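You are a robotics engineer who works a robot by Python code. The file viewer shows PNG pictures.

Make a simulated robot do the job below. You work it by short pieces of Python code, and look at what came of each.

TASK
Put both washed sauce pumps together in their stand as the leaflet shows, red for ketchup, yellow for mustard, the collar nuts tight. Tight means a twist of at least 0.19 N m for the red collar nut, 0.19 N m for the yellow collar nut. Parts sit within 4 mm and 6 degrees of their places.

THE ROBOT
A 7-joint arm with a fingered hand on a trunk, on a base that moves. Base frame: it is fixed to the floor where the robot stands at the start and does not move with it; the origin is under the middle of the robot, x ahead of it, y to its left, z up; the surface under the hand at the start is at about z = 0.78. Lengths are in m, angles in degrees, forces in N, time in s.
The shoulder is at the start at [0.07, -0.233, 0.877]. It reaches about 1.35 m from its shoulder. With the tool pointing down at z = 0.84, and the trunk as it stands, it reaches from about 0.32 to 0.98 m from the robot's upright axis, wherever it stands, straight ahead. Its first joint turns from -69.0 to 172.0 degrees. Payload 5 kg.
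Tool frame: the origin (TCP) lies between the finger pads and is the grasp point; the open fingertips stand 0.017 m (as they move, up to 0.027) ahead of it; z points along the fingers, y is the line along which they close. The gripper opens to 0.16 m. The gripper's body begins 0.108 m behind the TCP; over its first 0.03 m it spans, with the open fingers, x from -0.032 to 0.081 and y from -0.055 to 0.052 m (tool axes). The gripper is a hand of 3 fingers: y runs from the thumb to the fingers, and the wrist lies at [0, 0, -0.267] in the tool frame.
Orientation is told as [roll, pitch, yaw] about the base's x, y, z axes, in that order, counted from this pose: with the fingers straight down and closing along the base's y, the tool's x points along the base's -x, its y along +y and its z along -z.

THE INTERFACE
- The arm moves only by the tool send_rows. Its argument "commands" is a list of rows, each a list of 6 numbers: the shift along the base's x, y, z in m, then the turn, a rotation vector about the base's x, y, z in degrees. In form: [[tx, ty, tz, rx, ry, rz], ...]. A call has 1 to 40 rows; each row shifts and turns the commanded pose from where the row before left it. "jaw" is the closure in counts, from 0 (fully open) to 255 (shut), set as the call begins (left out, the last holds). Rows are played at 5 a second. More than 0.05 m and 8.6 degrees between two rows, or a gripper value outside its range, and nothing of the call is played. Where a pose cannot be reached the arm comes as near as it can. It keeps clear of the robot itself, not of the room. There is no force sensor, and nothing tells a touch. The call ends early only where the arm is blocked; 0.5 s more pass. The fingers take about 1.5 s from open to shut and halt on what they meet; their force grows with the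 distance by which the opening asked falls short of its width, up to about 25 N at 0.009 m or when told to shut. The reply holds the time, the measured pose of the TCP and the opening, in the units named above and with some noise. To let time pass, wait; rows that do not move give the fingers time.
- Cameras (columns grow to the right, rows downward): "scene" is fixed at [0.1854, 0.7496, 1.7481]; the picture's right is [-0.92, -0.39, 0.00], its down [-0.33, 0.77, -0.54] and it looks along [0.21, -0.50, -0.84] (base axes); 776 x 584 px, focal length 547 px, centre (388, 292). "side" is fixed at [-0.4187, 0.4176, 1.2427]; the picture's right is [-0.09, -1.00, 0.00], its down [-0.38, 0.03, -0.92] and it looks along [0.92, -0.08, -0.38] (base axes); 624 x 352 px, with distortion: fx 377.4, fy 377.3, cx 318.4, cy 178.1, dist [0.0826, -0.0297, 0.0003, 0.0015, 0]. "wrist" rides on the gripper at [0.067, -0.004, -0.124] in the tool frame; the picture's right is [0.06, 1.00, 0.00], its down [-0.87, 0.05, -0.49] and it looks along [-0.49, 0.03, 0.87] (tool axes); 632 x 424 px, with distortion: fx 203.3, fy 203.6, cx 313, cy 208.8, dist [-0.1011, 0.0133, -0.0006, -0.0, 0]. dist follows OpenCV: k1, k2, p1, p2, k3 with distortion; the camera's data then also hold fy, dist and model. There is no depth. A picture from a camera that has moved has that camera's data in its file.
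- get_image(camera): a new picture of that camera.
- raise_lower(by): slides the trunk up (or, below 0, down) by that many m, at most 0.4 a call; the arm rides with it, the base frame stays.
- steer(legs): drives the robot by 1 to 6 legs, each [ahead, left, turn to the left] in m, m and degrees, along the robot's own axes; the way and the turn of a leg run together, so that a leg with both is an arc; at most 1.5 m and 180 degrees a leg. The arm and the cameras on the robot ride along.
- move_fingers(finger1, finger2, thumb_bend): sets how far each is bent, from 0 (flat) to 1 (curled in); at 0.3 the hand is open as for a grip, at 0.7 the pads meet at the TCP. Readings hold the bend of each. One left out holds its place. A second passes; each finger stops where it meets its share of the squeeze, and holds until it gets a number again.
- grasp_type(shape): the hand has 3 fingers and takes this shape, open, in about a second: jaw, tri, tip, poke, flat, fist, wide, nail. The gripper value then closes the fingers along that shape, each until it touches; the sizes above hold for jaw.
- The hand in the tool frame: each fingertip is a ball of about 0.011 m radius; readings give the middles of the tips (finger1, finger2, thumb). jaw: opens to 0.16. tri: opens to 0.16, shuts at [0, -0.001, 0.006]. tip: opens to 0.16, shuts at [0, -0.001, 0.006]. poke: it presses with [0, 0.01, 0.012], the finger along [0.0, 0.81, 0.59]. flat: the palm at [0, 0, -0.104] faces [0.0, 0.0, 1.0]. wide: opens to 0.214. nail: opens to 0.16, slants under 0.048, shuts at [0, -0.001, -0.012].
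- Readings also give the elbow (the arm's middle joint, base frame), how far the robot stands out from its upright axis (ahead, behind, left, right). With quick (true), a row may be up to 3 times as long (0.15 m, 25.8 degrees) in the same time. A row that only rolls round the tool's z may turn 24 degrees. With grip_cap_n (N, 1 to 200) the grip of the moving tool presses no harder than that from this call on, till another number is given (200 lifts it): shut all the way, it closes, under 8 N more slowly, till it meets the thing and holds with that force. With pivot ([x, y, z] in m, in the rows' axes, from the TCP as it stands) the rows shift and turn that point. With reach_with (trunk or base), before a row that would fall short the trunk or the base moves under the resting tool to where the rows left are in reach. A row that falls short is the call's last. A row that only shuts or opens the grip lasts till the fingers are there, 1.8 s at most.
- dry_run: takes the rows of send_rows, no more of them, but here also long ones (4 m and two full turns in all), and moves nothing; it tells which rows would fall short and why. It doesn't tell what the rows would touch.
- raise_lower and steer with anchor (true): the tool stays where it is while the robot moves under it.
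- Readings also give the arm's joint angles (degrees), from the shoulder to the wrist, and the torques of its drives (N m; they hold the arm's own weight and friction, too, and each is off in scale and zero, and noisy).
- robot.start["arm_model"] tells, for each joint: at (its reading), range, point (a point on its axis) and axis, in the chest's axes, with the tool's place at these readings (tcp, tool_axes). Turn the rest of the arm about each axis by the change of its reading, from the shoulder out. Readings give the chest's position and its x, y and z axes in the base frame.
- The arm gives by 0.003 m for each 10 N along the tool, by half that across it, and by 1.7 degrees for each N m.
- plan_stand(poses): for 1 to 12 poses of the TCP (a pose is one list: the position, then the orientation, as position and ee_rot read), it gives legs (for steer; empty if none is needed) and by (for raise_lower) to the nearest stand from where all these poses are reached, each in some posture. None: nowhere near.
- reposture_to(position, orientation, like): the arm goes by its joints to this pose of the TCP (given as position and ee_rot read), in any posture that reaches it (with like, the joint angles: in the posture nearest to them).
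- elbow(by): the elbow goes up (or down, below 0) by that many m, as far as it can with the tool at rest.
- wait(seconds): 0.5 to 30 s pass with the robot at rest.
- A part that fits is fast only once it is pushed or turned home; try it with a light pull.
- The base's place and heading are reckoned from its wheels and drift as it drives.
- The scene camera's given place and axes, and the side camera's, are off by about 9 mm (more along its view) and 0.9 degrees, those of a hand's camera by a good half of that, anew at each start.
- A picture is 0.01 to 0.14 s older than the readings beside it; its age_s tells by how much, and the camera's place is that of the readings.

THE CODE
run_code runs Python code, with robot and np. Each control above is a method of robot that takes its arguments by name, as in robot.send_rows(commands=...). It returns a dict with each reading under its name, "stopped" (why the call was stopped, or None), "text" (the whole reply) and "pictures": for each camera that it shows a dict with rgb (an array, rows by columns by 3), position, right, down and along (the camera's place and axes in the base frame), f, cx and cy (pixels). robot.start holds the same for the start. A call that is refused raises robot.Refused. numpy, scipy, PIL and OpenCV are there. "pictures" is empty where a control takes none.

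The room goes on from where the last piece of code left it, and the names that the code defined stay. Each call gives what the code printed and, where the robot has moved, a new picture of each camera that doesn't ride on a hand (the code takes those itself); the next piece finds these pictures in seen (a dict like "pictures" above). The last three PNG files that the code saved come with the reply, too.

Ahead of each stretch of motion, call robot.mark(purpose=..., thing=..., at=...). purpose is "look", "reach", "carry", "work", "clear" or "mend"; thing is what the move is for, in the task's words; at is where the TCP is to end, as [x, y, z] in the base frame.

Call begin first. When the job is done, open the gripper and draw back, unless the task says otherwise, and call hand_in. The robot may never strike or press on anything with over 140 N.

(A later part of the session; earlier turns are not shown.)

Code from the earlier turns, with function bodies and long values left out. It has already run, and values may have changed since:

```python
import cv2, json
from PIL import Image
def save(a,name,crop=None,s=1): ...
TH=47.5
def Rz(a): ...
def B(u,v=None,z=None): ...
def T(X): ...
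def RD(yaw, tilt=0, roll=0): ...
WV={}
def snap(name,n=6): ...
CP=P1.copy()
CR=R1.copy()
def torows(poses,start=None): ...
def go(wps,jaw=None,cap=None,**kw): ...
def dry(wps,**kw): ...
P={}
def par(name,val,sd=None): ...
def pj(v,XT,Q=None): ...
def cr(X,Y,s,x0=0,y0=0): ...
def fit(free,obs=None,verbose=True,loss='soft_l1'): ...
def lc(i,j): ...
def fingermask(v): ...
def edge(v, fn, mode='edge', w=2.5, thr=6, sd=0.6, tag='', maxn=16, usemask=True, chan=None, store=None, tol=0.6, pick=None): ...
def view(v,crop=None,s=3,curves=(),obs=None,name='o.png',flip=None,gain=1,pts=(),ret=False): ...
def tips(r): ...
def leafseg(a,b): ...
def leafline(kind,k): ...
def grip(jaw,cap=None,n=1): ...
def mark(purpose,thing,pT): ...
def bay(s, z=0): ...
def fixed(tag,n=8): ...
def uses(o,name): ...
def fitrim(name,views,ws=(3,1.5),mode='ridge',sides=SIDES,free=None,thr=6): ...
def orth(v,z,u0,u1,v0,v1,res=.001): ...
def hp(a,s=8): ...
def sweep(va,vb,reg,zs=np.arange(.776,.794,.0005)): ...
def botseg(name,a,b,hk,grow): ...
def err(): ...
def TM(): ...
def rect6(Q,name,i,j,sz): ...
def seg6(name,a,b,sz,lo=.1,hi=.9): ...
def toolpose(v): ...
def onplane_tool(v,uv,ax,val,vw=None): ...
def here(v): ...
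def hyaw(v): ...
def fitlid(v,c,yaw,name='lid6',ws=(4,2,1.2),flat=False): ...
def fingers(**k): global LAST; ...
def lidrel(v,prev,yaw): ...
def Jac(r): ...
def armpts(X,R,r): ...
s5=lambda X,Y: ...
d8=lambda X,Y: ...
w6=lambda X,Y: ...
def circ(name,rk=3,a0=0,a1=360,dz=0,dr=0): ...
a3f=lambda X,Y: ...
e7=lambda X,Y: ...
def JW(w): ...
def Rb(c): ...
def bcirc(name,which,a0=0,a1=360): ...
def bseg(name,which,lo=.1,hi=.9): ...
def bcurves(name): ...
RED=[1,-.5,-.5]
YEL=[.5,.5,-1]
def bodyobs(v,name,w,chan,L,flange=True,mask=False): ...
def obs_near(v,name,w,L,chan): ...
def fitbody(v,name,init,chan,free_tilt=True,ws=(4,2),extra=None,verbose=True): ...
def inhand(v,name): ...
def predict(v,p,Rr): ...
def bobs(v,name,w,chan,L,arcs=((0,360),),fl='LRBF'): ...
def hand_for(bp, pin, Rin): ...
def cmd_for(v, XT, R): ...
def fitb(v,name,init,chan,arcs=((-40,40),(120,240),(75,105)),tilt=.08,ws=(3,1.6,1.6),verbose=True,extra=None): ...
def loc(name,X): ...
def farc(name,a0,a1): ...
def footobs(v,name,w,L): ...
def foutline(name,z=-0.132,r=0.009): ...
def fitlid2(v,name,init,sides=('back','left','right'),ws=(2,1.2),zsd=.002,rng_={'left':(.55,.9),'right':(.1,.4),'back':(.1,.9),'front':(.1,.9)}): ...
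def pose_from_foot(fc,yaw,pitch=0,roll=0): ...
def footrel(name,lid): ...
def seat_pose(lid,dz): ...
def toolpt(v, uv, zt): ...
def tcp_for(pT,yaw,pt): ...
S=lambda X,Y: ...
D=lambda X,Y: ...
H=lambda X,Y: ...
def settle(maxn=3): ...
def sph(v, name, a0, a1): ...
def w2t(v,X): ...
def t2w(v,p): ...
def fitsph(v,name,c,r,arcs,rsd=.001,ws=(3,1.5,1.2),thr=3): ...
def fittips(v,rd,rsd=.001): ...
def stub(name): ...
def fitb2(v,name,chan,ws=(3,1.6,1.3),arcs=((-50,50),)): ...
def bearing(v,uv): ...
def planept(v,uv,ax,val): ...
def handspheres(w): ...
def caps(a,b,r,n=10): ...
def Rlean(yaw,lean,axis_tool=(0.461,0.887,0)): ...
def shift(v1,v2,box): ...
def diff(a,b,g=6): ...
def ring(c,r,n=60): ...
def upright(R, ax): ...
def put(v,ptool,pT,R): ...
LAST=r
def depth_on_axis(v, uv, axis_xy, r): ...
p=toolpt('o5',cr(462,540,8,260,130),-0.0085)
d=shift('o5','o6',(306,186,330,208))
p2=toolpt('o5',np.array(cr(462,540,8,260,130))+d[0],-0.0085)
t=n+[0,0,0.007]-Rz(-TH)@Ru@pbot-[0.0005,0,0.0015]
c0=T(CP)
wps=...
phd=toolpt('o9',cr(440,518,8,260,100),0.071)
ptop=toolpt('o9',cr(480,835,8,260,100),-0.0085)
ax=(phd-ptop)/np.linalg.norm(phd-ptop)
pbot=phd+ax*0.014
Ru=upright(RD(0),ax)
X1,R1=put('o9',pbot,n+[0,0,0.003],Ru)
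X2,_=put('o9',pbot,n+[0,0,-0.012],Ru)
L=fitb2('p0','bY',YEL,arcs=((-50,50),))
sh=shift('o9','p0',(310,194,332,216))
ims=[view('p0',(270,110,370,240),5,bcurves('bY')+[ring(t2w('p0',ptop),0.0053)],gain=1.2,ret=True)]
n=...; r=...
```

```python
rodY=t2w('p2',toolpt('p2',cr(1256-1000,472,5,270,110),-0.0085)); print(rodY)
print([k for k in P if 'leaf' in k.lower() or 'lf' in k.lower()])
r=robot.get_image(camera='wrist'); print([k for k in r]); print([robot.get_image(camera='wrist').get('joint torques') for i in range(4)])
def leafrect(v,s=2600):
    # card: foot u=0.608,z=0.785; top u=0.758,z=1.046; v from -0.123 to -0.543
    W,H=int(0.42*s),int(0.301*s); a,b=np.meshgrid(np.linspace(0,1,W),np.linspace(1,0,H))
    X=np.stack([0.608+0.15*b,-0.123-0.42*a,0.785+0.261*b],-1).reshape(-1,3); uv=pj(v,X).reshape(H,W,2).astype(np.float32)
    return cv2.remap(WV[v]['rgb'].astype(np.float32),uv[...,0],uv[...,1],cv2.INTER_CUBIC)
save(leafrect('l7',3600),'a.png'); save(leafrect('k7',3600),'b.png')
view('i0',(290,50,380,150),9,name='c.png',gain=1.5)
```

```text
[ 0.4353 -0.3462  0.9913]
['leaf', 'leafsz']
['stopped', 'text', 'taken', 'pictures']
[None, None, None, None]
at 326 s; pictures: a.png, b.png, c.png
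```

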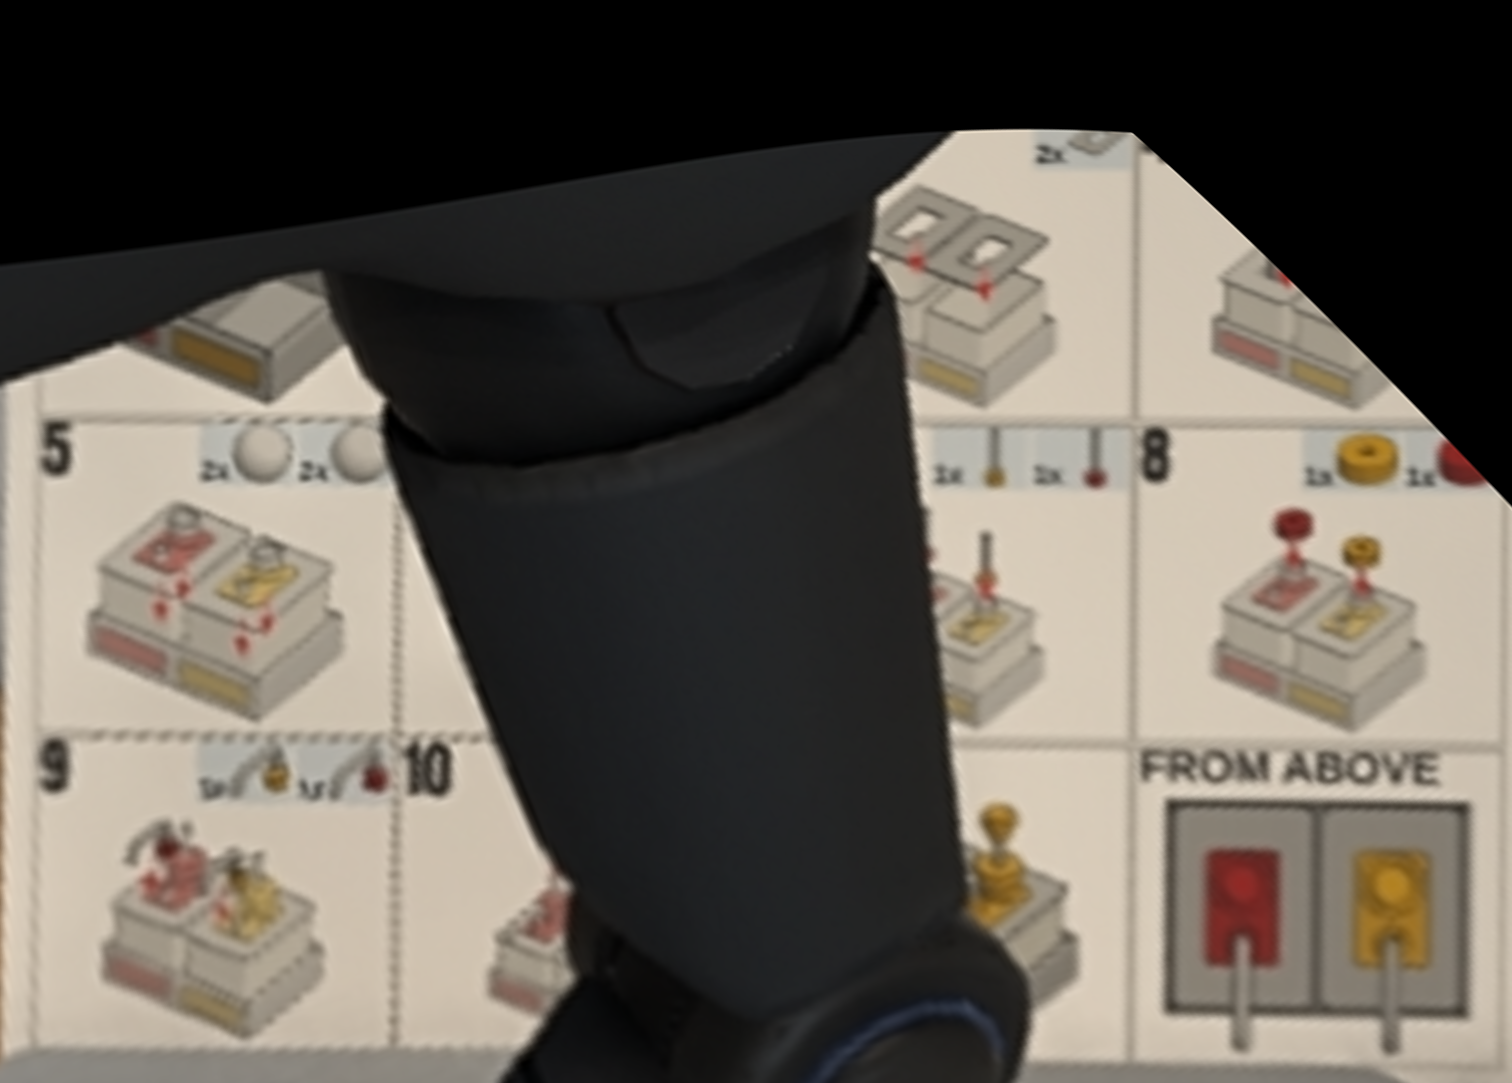

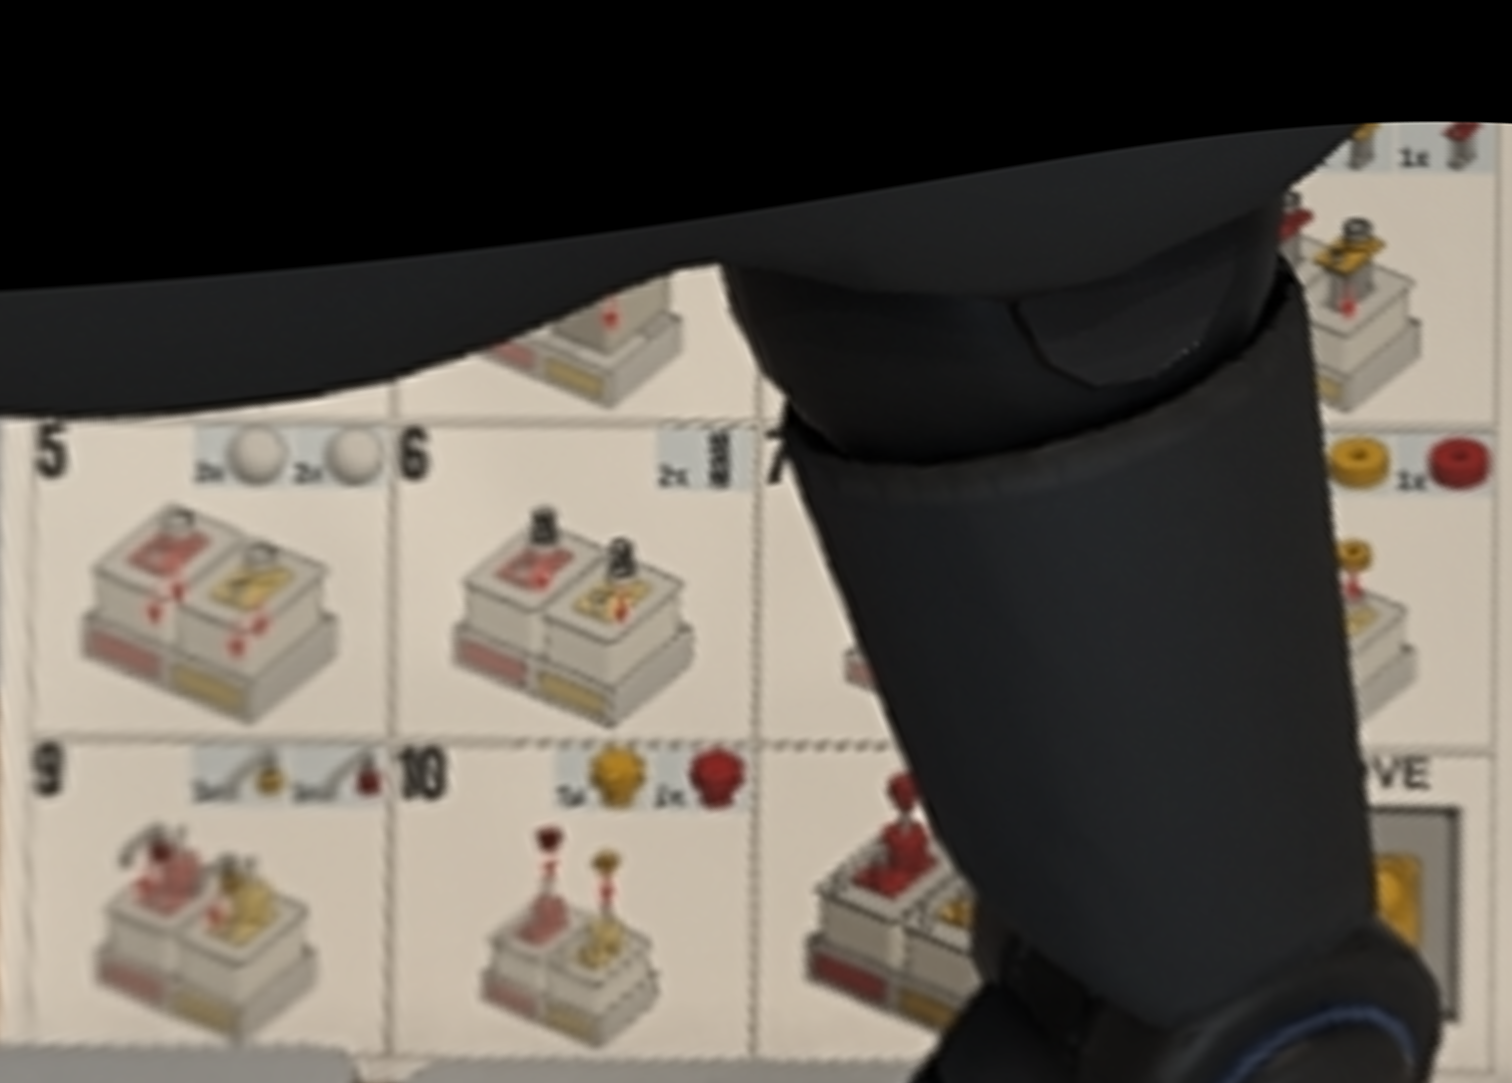

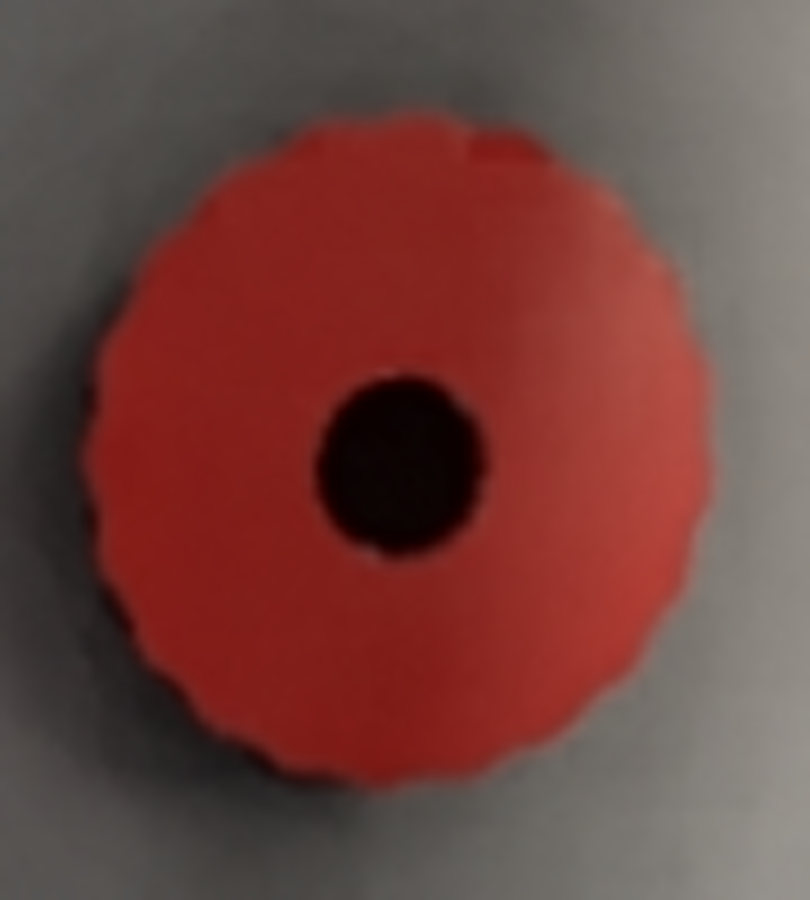

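```python
import inspect
print(sorted(WV.keys()))
snap('q0'); fixed('q0')
save(WV['Sq0']['rgb'],'a.png',s=2); save(WV['q0']['rgb'],'b.png',s=2)
```

```text
['D', 'D0', 'D6', 'D9', 'Db0', 'Db1', 'Db2', 'Db4', 'Db6', 'Db7', 'Db8', 'Db9', 'Dc2', 'Dc5', 'Dc6', 'Dc7', 'Dc8', 'Dd0', 'Dd1', 'Dd3', 'Dd6', 'Dd7', 'Dd9', 'De3', 'De4', 'De5', 'De7', 'Df3', 'Df4', 'Df6', 'Dg2', 'Dg6', 'Dg7', 'Dg8', 'Dg9', 'Dh3', 'Dh6', 'Di0', 'Di4', 'Di5', 'Dk7', 'Dl7', 'Dm3', 'Dn', 'Dn0', 'Dn4', 'Do0', 'Do3', 'Dx0', 'S', 'S6', 'S9', 'Sb0', 'Sb1', 'Sb2', 'Sb4', 'Sb6', 'Sb7', 'Sb8', 'Sb9', 'Sc2', 'Sc5', 'Sc6', 'Sc7', 'Sc8', 'Sd0', 'Sd1', 'Sd3', 'Sd6', 'Sd7', 'Sd9', 'Se3', 'Se4', 'Se5', 'Se7', 'Sf3', 'Sf4', 'Sf6', 'Sg2', 'Sg6', 'Sg7', 'Sg8', 'Sg9', 'Sh3', 'Sh6', 'Si0', 'Si4', 'Si5', 'Sk7', 'Sl7', 'Sm3', 'Sn0', 'Sn4', 'So0', 'So3', 'Sx0', 'a0', 'a1', 'a2', 'a3', 'a4', 'a5', 'a6', 'a7', 'a8', 'a9', 'b0', 'b1', 'b2', 'b3', 'b4', 'b5', 'b6', 'b7', 'b8', 'b9', 'c0', 'c1', 'c2', 'c3', 'c4', 'c5', 'c6', 'c7', 'c8', 'c9', 'd0', 'd1', 'd2', 'd3', 'd4', 'd5', 'd6', 'd7', 'd8', 'd9', 'e0', 'e1', 'e2', 'e3', 'e4', 'e5', 'e6', 'e7', 'e8', 'e9', 'f0', 'f1', 'f2', 'f3', 'f4', 'f5', 'f6', 'g0', 'g1', 'g2', 'g3', 'g4', 'g5', 'g6', 'g7', 'g8', 'g9', 'h0', 'h1', 'h2', 'h3', 'h4', 'h5', 'h6', 'i0', 'i1', 'i2', 'i3', 'i4', 'i5', 'j0', 'j1', 'j2', 'j3', 'j4', 'j5', 'j6', 'j7', 'j8', 'k0', 'k1', 'k2', 'k3', 'k4', 'k5', 'k6', 'k7', 'l0', 'l1', 'l2', 'l3', 'l4', 'l5', 'l6', 'l7', 'm0', 'm1', 'm2', 'm3', 'm4', 'm5', 'm6', 'm7', 'm8', 'm9', 'n0', 'n1', 'n2', 'n3', 'n4', 'n5', 'n6', 'n7', 'n8', 'n9', 'o0', 'o1', 'o2', 'o3', 'o4', 'o5', 'o6', 'o7', 'o8', 'o9', 'p0', 'p1', 'p2', 'w0']
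at 326 s; pictures: a.png, b.png
```

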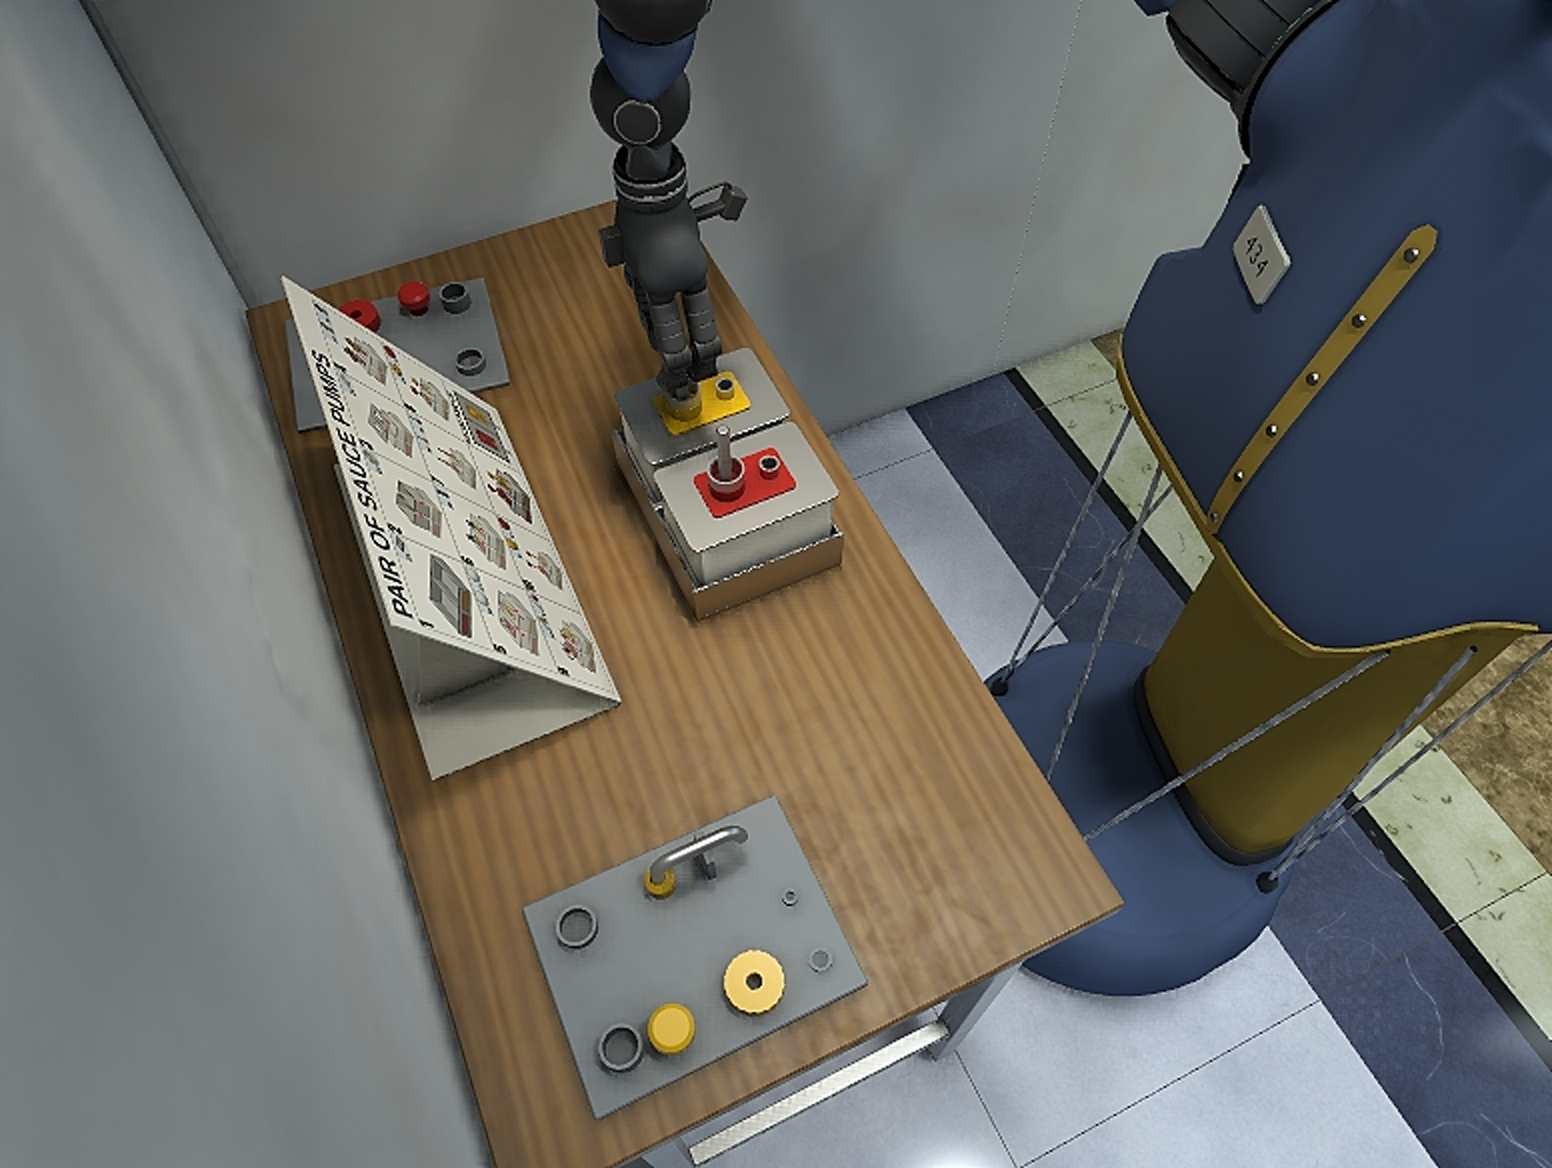

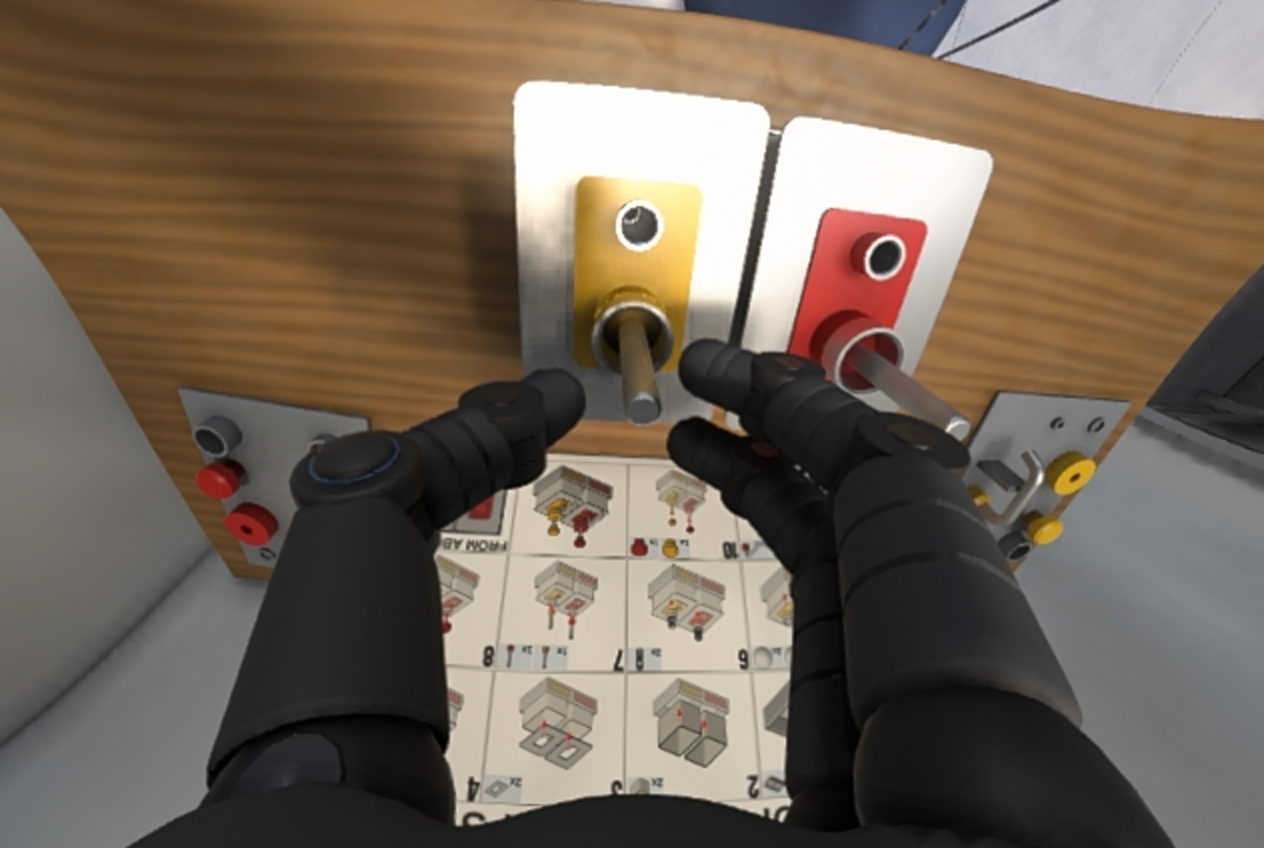

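```python
nR=np.array([0.708,-0.743,0.8076])
ims=[]
for v in ['f6','g0','i0','m0','n4','m1','n5','i1']:
    uv=pj(v,nR); print(v,here(v).round(3),round(hyaw(v),1),uv.round(1))
    c=np.array(uv).ravel()
    x0,y0=int(c[0])-40,int(c[1])-40
    if x0<0 or y0<0 or x0>552 or y0>344: continue
    im=view(v,(x0,y0,x0+80,y0+80),5,[ring(nR,.0245),ring(nR,.0066,20)],ret=True,gain=1.2); cv2.putText(im,v,(5,20),0,.7,(255,255,255),2); ims.append(im)
while len(ims)%4: ims.append(np.zeros_like(ims[0]))
Image.fromarray(np.vstack([np.hstack(ims[i:i+4]) for i in range(0,len(ims),4)])).save('a.png')
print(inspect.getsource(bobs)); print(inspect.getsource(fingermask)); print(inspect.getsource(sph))
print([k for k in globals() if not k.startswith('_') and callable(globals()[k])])
```

```text
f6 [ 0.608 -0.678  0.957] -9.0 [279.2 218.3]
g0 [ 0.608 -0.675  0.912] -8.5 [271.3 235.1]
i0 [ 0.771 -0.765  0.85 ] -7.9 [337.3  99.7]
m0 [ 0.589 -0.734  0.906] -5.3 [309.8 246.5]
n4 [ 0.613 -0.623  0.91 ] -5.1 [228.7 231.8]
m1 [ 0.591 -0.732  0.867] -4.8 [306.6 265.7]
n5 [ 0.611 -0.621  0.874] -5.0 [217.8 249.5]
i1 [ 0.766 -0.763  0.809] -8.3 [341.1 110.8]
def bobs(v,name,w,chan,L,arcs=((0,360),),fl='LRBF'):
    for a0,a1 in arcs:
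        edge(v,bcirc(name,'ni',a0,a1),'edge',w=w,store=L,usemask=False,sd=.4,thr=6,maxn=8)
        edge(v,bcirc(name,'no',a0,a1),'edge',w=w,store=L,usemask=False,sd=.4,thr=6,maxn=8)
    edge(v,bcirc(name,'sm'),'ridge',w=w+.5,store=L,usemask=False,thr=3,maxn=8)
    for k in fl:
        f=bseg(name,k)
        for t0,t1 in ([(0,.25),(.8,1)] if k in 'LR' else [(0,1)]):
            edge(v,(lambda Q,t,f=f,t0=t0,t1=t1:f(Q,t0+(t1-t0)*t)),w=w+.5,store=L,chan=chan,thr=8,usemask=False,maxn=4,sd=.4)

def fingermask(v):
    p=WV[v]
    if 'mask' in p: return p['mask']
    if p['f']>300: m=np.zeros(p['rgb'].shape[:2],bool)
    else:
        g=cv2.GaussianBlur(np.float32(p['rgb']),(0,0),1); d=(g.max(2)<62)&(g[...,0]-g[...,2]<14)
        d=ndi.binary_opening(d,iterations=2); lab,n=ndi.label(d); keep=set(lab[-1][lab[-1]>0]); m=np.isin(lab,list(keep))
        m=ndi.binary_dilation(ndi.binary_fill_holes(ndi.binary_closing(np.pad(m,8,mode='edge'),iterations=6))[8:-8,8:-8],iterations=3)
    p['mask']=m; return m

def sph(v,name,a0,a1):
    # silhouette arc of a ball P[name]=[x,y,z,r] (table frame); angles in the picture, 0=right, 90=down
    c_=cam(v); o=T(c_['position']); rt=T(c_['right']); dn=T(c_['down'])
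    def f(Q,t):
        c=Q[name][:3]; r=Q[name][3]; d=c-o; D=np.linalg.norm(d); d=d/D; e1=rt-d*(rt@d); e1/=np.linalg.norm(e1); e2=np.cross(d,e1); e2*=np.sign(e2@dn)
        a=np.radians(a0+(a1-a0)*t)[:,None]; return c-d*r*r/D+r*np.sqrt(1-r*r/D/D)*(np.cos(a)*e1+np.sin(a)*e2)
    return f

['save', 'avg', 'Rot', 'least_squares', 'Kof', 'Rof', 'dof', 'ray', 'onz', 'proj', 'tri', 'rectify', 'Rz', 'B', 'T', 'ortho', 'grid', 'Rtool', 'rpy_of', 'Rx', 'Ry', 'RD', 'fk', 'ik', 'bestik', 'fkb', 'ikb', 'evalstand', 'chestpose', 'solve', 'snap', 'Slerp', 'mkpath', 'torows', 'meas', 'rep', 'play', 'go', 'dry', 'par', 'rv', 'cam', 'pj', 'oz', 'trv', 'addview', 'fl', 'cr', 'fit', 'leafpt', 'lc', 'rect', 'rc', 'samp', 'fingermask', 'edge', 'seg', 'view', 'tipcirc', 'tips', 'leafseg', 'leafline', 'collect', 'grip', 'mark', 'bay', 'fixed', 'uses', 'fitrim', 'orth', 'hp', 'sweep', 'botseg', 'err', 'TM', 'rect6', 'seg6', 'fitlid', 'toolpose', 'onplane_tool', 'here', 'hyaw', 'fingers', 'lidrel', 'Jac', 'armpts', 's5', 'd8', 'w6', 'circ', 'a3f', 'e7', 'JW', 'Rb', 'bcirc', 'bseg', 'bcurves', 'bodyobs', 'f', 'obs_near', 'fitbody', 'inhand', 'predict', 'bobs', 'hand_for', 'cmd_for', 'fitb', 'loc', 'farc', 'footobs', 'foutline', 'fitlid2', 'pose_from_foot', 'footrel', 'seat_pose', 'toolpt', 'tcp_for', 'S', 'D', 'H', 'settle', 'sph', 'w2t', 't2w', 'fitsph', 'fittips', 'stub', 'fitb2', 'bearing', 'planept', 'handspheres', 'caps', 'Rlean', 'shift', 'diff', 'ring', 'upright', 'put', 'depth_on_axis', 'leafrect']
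at 326 s; pictures: a.png
```

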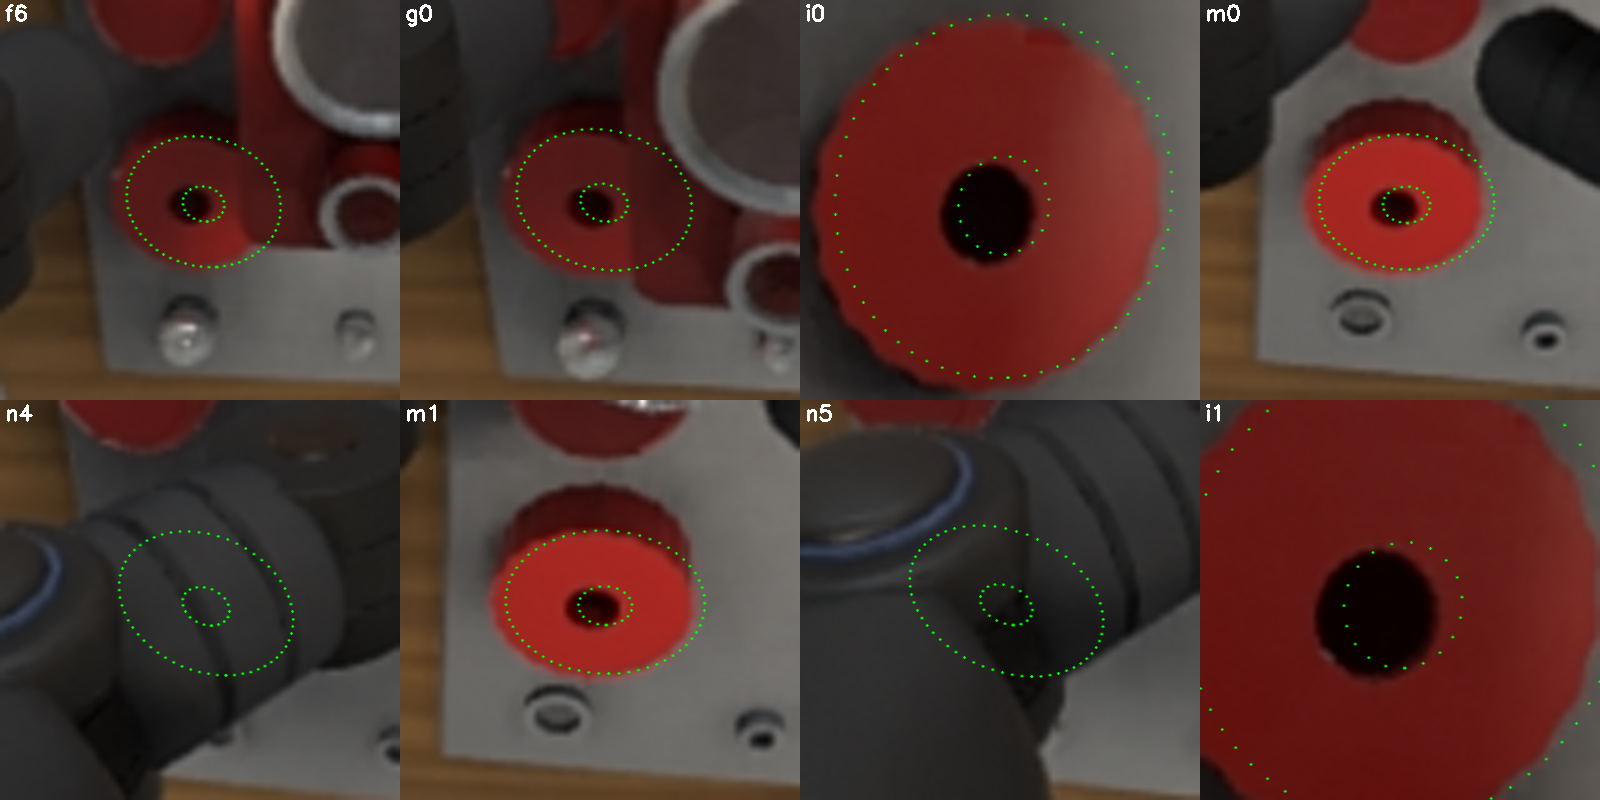

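```python
def ncirc(name,k,a0=0,a1=360,dz=0):
    # P[name]=[u,v,z,ro,ri,tiltu,tiltv]; angles in the table frame
    def f(Q,t):
        q=Q[name]; a=np.radians(a0+(a1-a0)*t); r=q[k]; x,y=r*np.cos(a),r*np.sin(a)
        return q[:3]+np.c_[x+dz*-q[5],y+dz*-q[6],x*q[5]+y*q[6]+dz]
    return f
def fitnut(vs,name,chan,ws=(4,2,1.3),arcs=((0,90),(90,180),(180,270),(270,360)),mask=False,verbose=True):
    for w in ws:
        L=[]
        for v in vs:
            edge(v,ncirc(name,4),'edge',w=w,store=L,usemask=False,sd=.3,thr=3,maxn=12)
            for a0,a1 in arcs: edge(v,ncirc(name,3,a0,a1),'edge',w=w,store=L,usemask=mask,sd=.6,thr=4,maxn=6,tol=.9)
        SD,pr=fit([name],L,loss='cauchy',verbose=False)
    if verbose: print(name,P[name].round(4),'sd',(SD[name]*1e3).round(2),'rms',np.sqrt(np.mean(np.concatenate(pr)**2)).round(2),len(L),'tool',w2t(vs[-1],P[name][:3]).round(4))
    return L
par('nR',[0.7085,-0.746,0.8076,.0245,.0066,0,0],[.004,.004,.003,.002,.001,1e-5,1e-5])
L=fitnut(['i0','i1','m0','m1'],'nR',RED)
def mosaic(vs,c,half,s,curves,L=None,name='a.png',gain=1.2,ncol=4,pts=()):
    ims=[]
    for v in vs:
        q=np.array(pj(v,c)).ravel(); H_,W_=WV[v]['rgb'].shape[:2]
        x0=int(np.clip(q[0]-half,0,W_-2*half)); y0=int(np.clip(q[1]-half,0,H_-2*half))
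        im=view(v,(x0,y0,x0+2*half,y0+2*half),s,curves,obs=L,ret=True,gain=gain,pts=pts); cv2.putText(im,v,(5,20),0,.7,(255,255,255),2); ims.append(im)
    ncol=min(ncol,len(ims))
    while len(ims)%ncol: ims.append(np.zeros_like(ims[0]))
    Image.fromarray(np.vstack([np.hstack(ims[i:i+ncol]) for i in range(0,len(ims),ncol)])).save(name)
mosaic(['i0','i1','m0','m1'],P['nR'][:3],60,6,[ncirc('nR',3),ncirc('nR',4),ncirc('nR',3,dz=-.0185)],L,ncol=2,gain=1.6)
for v in ['h0','h1','j0','j1','j2','m7','m8','k0','k1','l0','l1','o4','o5']:
    print(v,here(v).round(3),round(hyaw(v),1),pj(v,np.array([0.605,0.1793,0.8076])).round(1))
```

```text
nR [ 0.7089 -0.7459  0.8077  0.025   0.0067 -0.     -0.    ] sd [0.06 0.06 0.17 0.06 0.05 0.01 0.01] rms 0.35 20 tool [-0.1186 -0.004   0.059 ]
h0 [0.712 0.126 0.957] -181.0 [277.5 217. ]
h1 [0.714 0.124 0.911] -180.5 [269.2 236.5]
j0 [0.634 0.098 0.865] 69.8 [359.2 235.1]
j1 [0.631 0.099 0.808] 69.7 [368.7 275.6]
j2 [0.631 0.098 0.808] 69.7 [368.4 275.4]
m7 [0.726 0.172 0.903] -0.3 [329.9  29.6]
m8 [0.725 0.175 0.864] 0.3 [331.4  16.7]
k0 [0.55  0.121 0.834] -18.2 [391.7 229.2]
k1 [0.552 0.121 0.806] -18.1 [401.5 246.9]
l0 [ 0.783 -0.703  0.833] -15.2 [-7.1574e+08  2.7505e+08]
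l1 [ 0.781 -0.702  0.809] -15.1 [-20894215.5   7599596.7]
o4 [0.733 0.066 0.912] -0.2 [443.1  38.1]
o5 [0.735 0.066 0.875] -0.1 [469.5  25.3]
at 326 s; pictures: a.png
```

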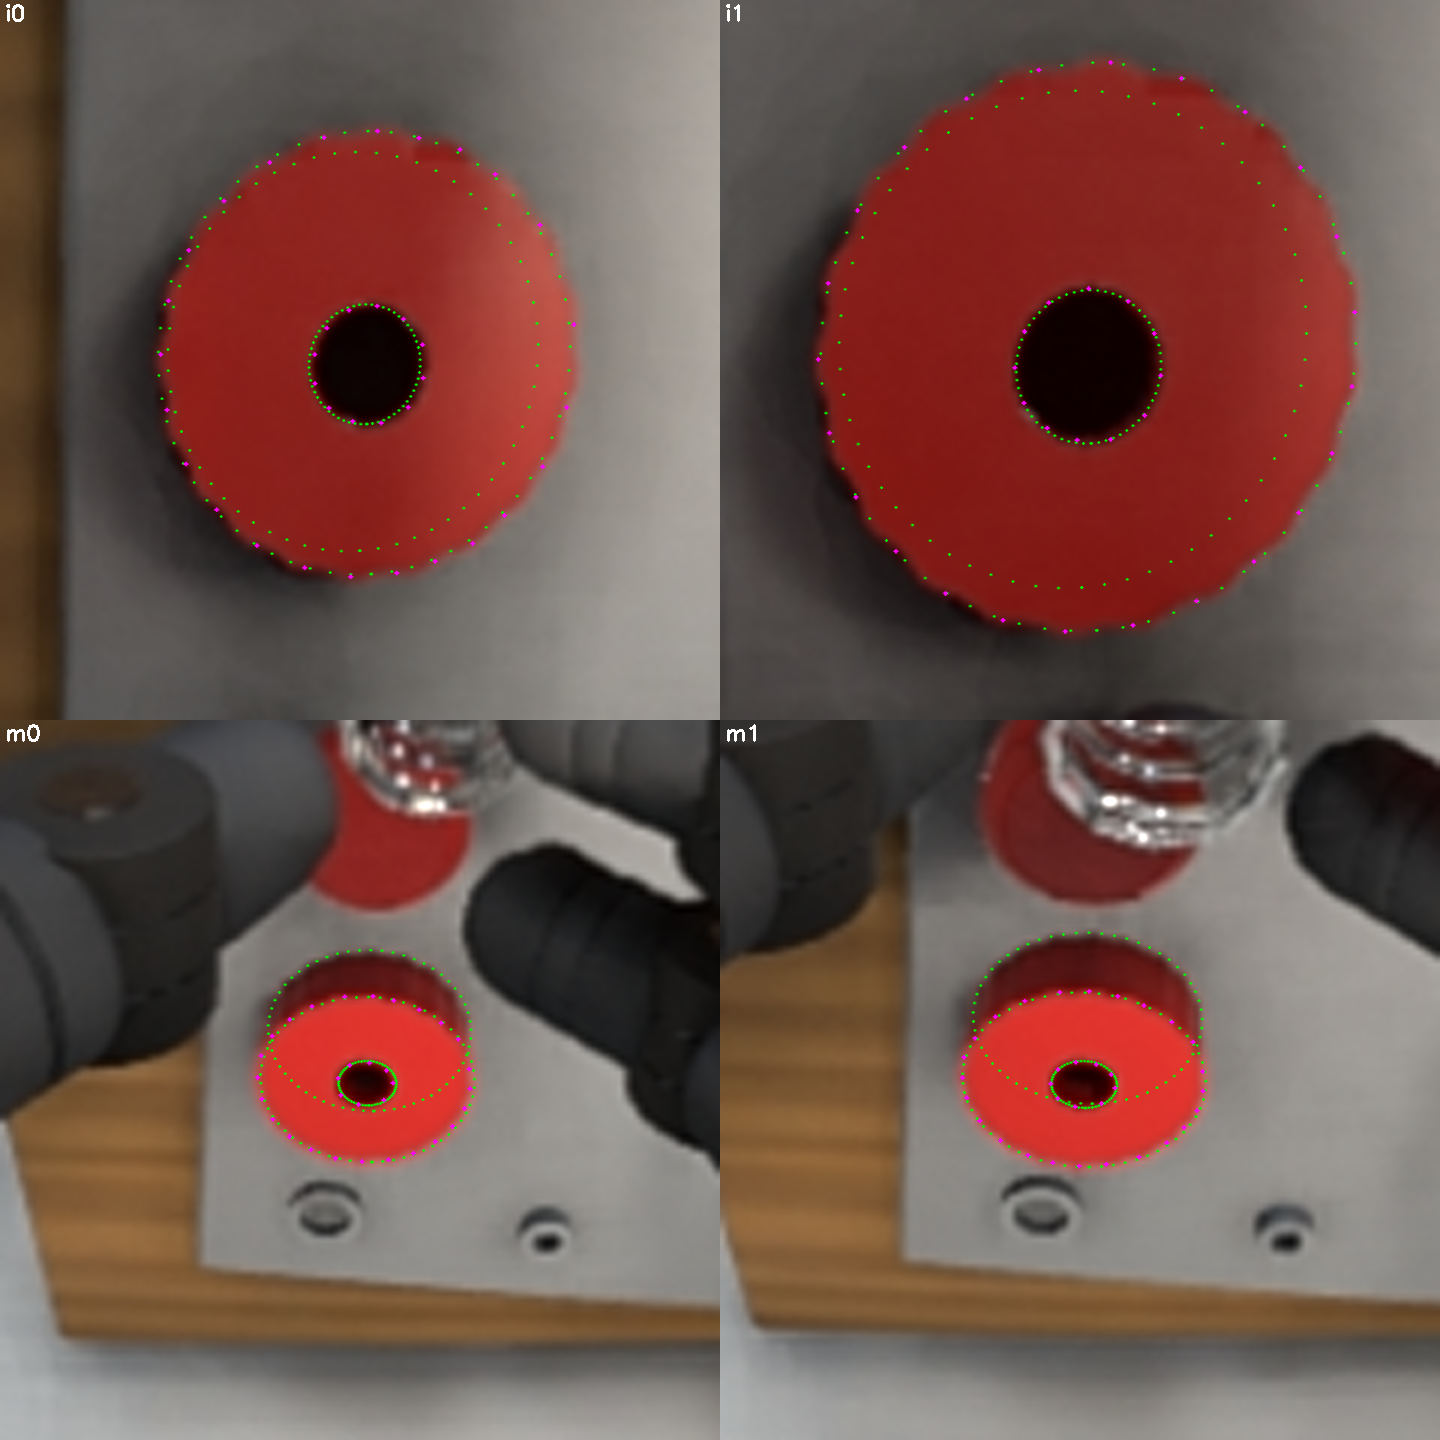

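```python
NT=np.array([-0.0005,0.0027,0.0005])  # nut top centre in the tool frame
YW=150
pg=tcp_for(P['nR'][:3],YW,NT); print(pg)
c0=T(CP)
wps=[(B(c0+[0,0,0.055]),RD(0)),(B(0.52,-0.63,1.02),RD(85)),(B(pg+[0,0,0.10]),RD(YW)),(B(pg+[0,0,0.04]),RD(YW))]
dry(wps)
for p,y in ((pg,YW),):
    pass
rod=np.array([0.4402,-0.2332,0.9925])
def lr(wps):
    # long rows for dry_run
    ps=[(w[0],w[1]) for w in wps]; return robot.dry_run(commands=torows(ps))['text']
w2=wps+[(B(pg),RD(YW)),(B(pg+[0,0,.1]),RD(YW)),(B(0.52,-0.62,1.04),RD(190)),(B(rod+[0,0,.05]),RD(240)),(B(rod+[0,0,-.05]),RD(240))]+[(B(rod+[0,0,-.05]),RD(y)) for y in (160,80,0,-80)]
print(lr(w2))
```

```text
[ 0.7107 -0.7439  0.8082]
25 rows: every row is in reach
fingertips at the last pose, as now bent (base frame): [[1.051, 0.002, 0.842], [1.022, -0.006, 0.843], [1.02, 0.048, 0.844]]
every row is in reach
fingertips at the last pose, as now bent (base frame): [[0.471, 0.197, 0.937], [0.496, 0.18, 0.938], [0.455, 0.145, 0.939]]
at 326 s; pictures: scene, side
```

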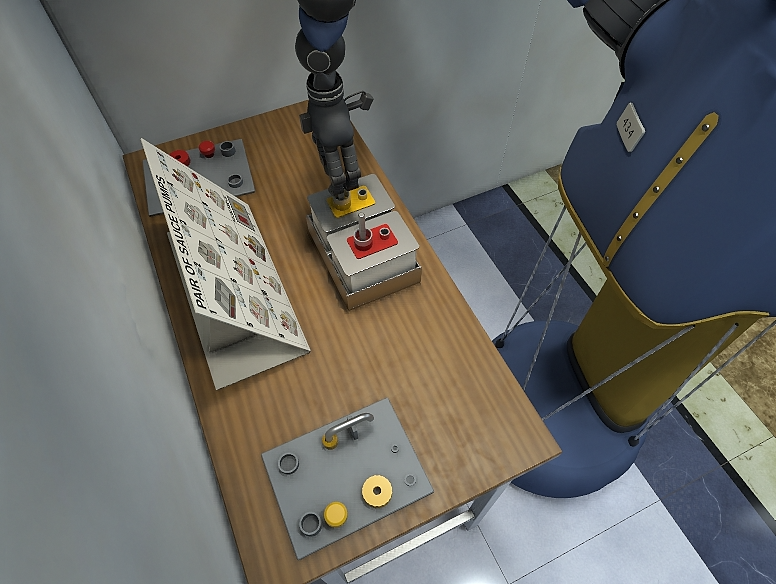

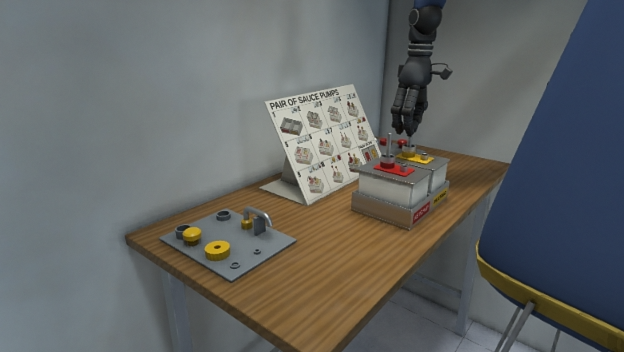

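```python
mark('reach','red collar nut',pg)
go(wps,jaw=JW(0.075),blend=[0.02,0.08,0.05])
snap('q1')
P['nR0']=P['nR'].copy()
par('nR',P['nR0'],[.004,.004,.0005,.0003,.0003,1e-5,1e-5])
L=fitnut(['q1'],'nR',RED)
view('q1',(180,60,450,280),4,[ncirc('nR',3),ncirc('nR',4)],L,name='a.png',gain=1.3)
```

```text
t 331.8 T [ 0.7113 -0.7473  0.8481] err mm [ 0.6 -3.4 -0.1] rot err [-0.1  0.3 -0.2] w 0.0735 bend [0.51, 0.52, 0.52] stop None
   q [102.9, 42.1, -131.7, 57.8, -66.3, 24.8, -143.4] tq [38.4, -8.38, 18.83, -9.39, -0.01, 0.22, 0.23]
nR [ 0.7084 -0.7475  0.8076  0.0249  0.0067 -0.      0.    ] sd [0.21 0.13 0.48 0.13 0.08 0.01 0.01] rms 0.15 5 tool [-0.0013  0.0021  0.0405]
at 332 s; pictures: scene, side, a.png
```

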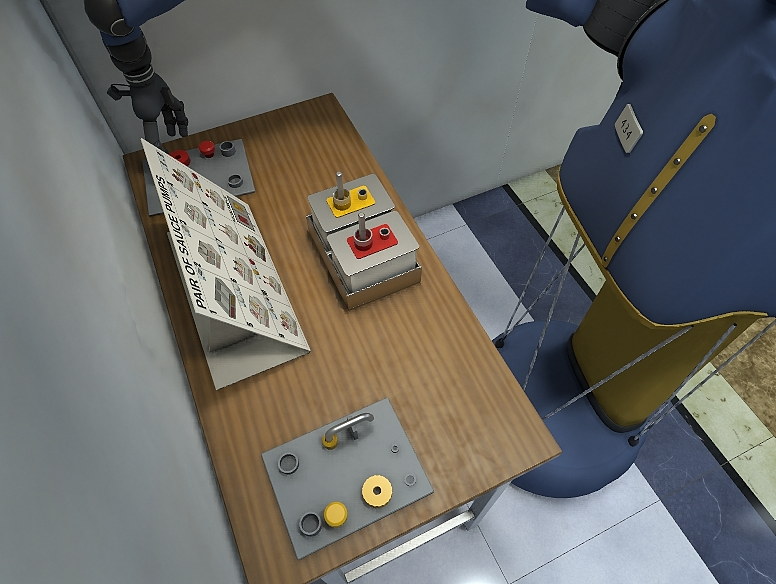

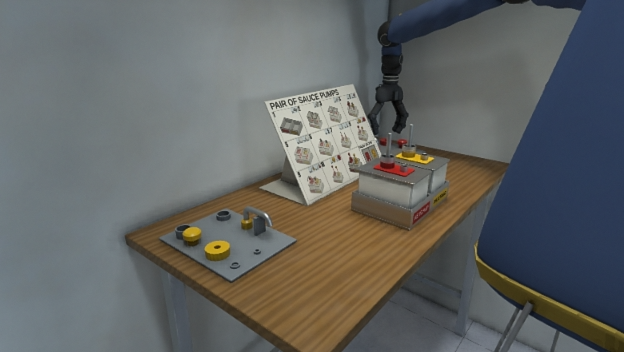

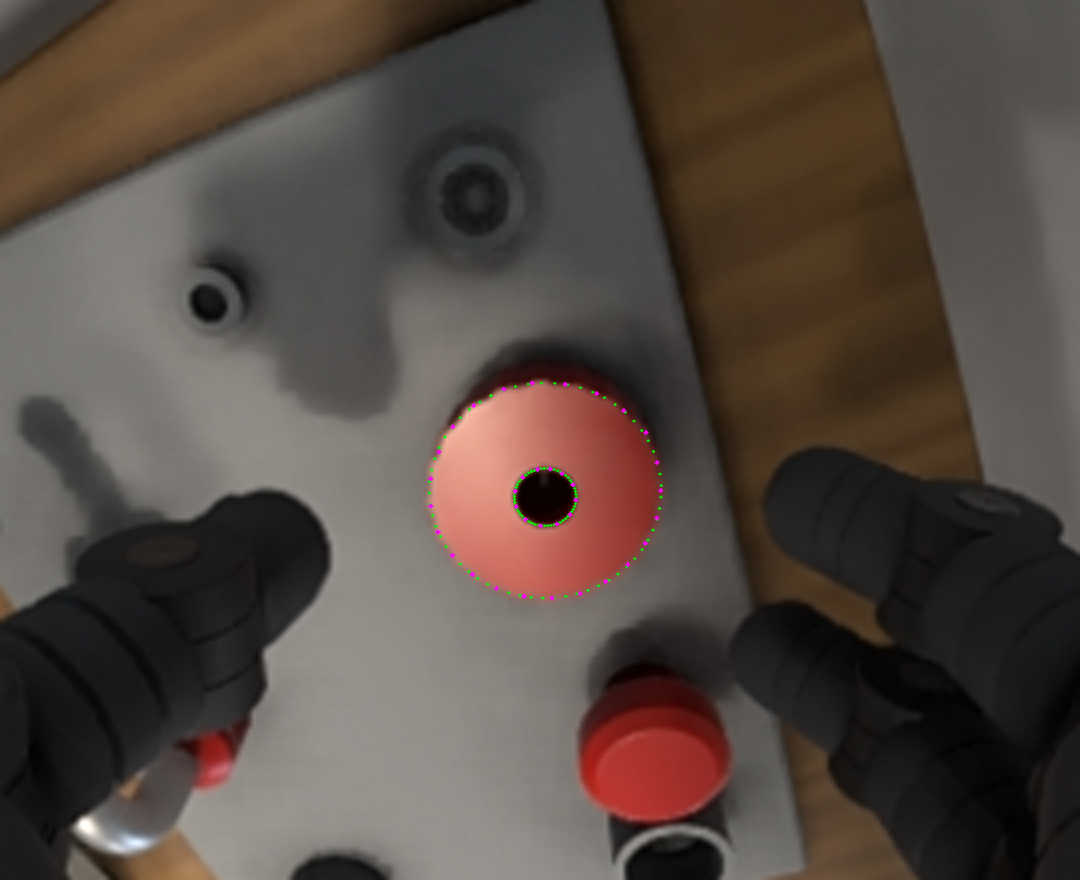

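```python
X,R=put('q1',NT+[0,0,0.0005],P['nR'][:3],RD(YW))
go([(X,R,0.02)])
snap('q2')
par('nR',P['nR'],[.004,.004,.002,.0001,.0001,1e-5,1e-5])
L=fitnut(['q2'],'nR',RED,mask=True)
view('q2',(180,60,450,280),4,[ncirc('nR',3),ncirc('nR',4)],L,name='a.png',gain=1.3)
print(LAST['fingertips'])
```

```text
t 333.0 T [ 0.711  -0.7428  0.8114] err mm [1.  0.2 2.8] rot err [ 0.2  0.1 -0.3] w 0.0735 bend [0.51, 0.52, 0.52] stop None
   q [98.5, 43.2, -126.8, 57.0, -65.9, 21.5, -144.3] tq [37.63, -5.75, 18.78, -9.05, 0.14, 0.39, 0.17]
nR [ 0.7084 -0.7475  0.8081  0.0249  0.0067 -0.      0.    ] sd [0.71 0.33 1.45 0.1  0.08 0.01 0.01] rms 0.04 1 tool [0.0008 0.0042 0.0016]
[[0.0154, 0.0476, 0.0069], [-0.0151, 0.0466, 0.0062], [-0.0007, -0.0488, 0.0048]]
at 333 s; pictures: scene, side, a.png
```

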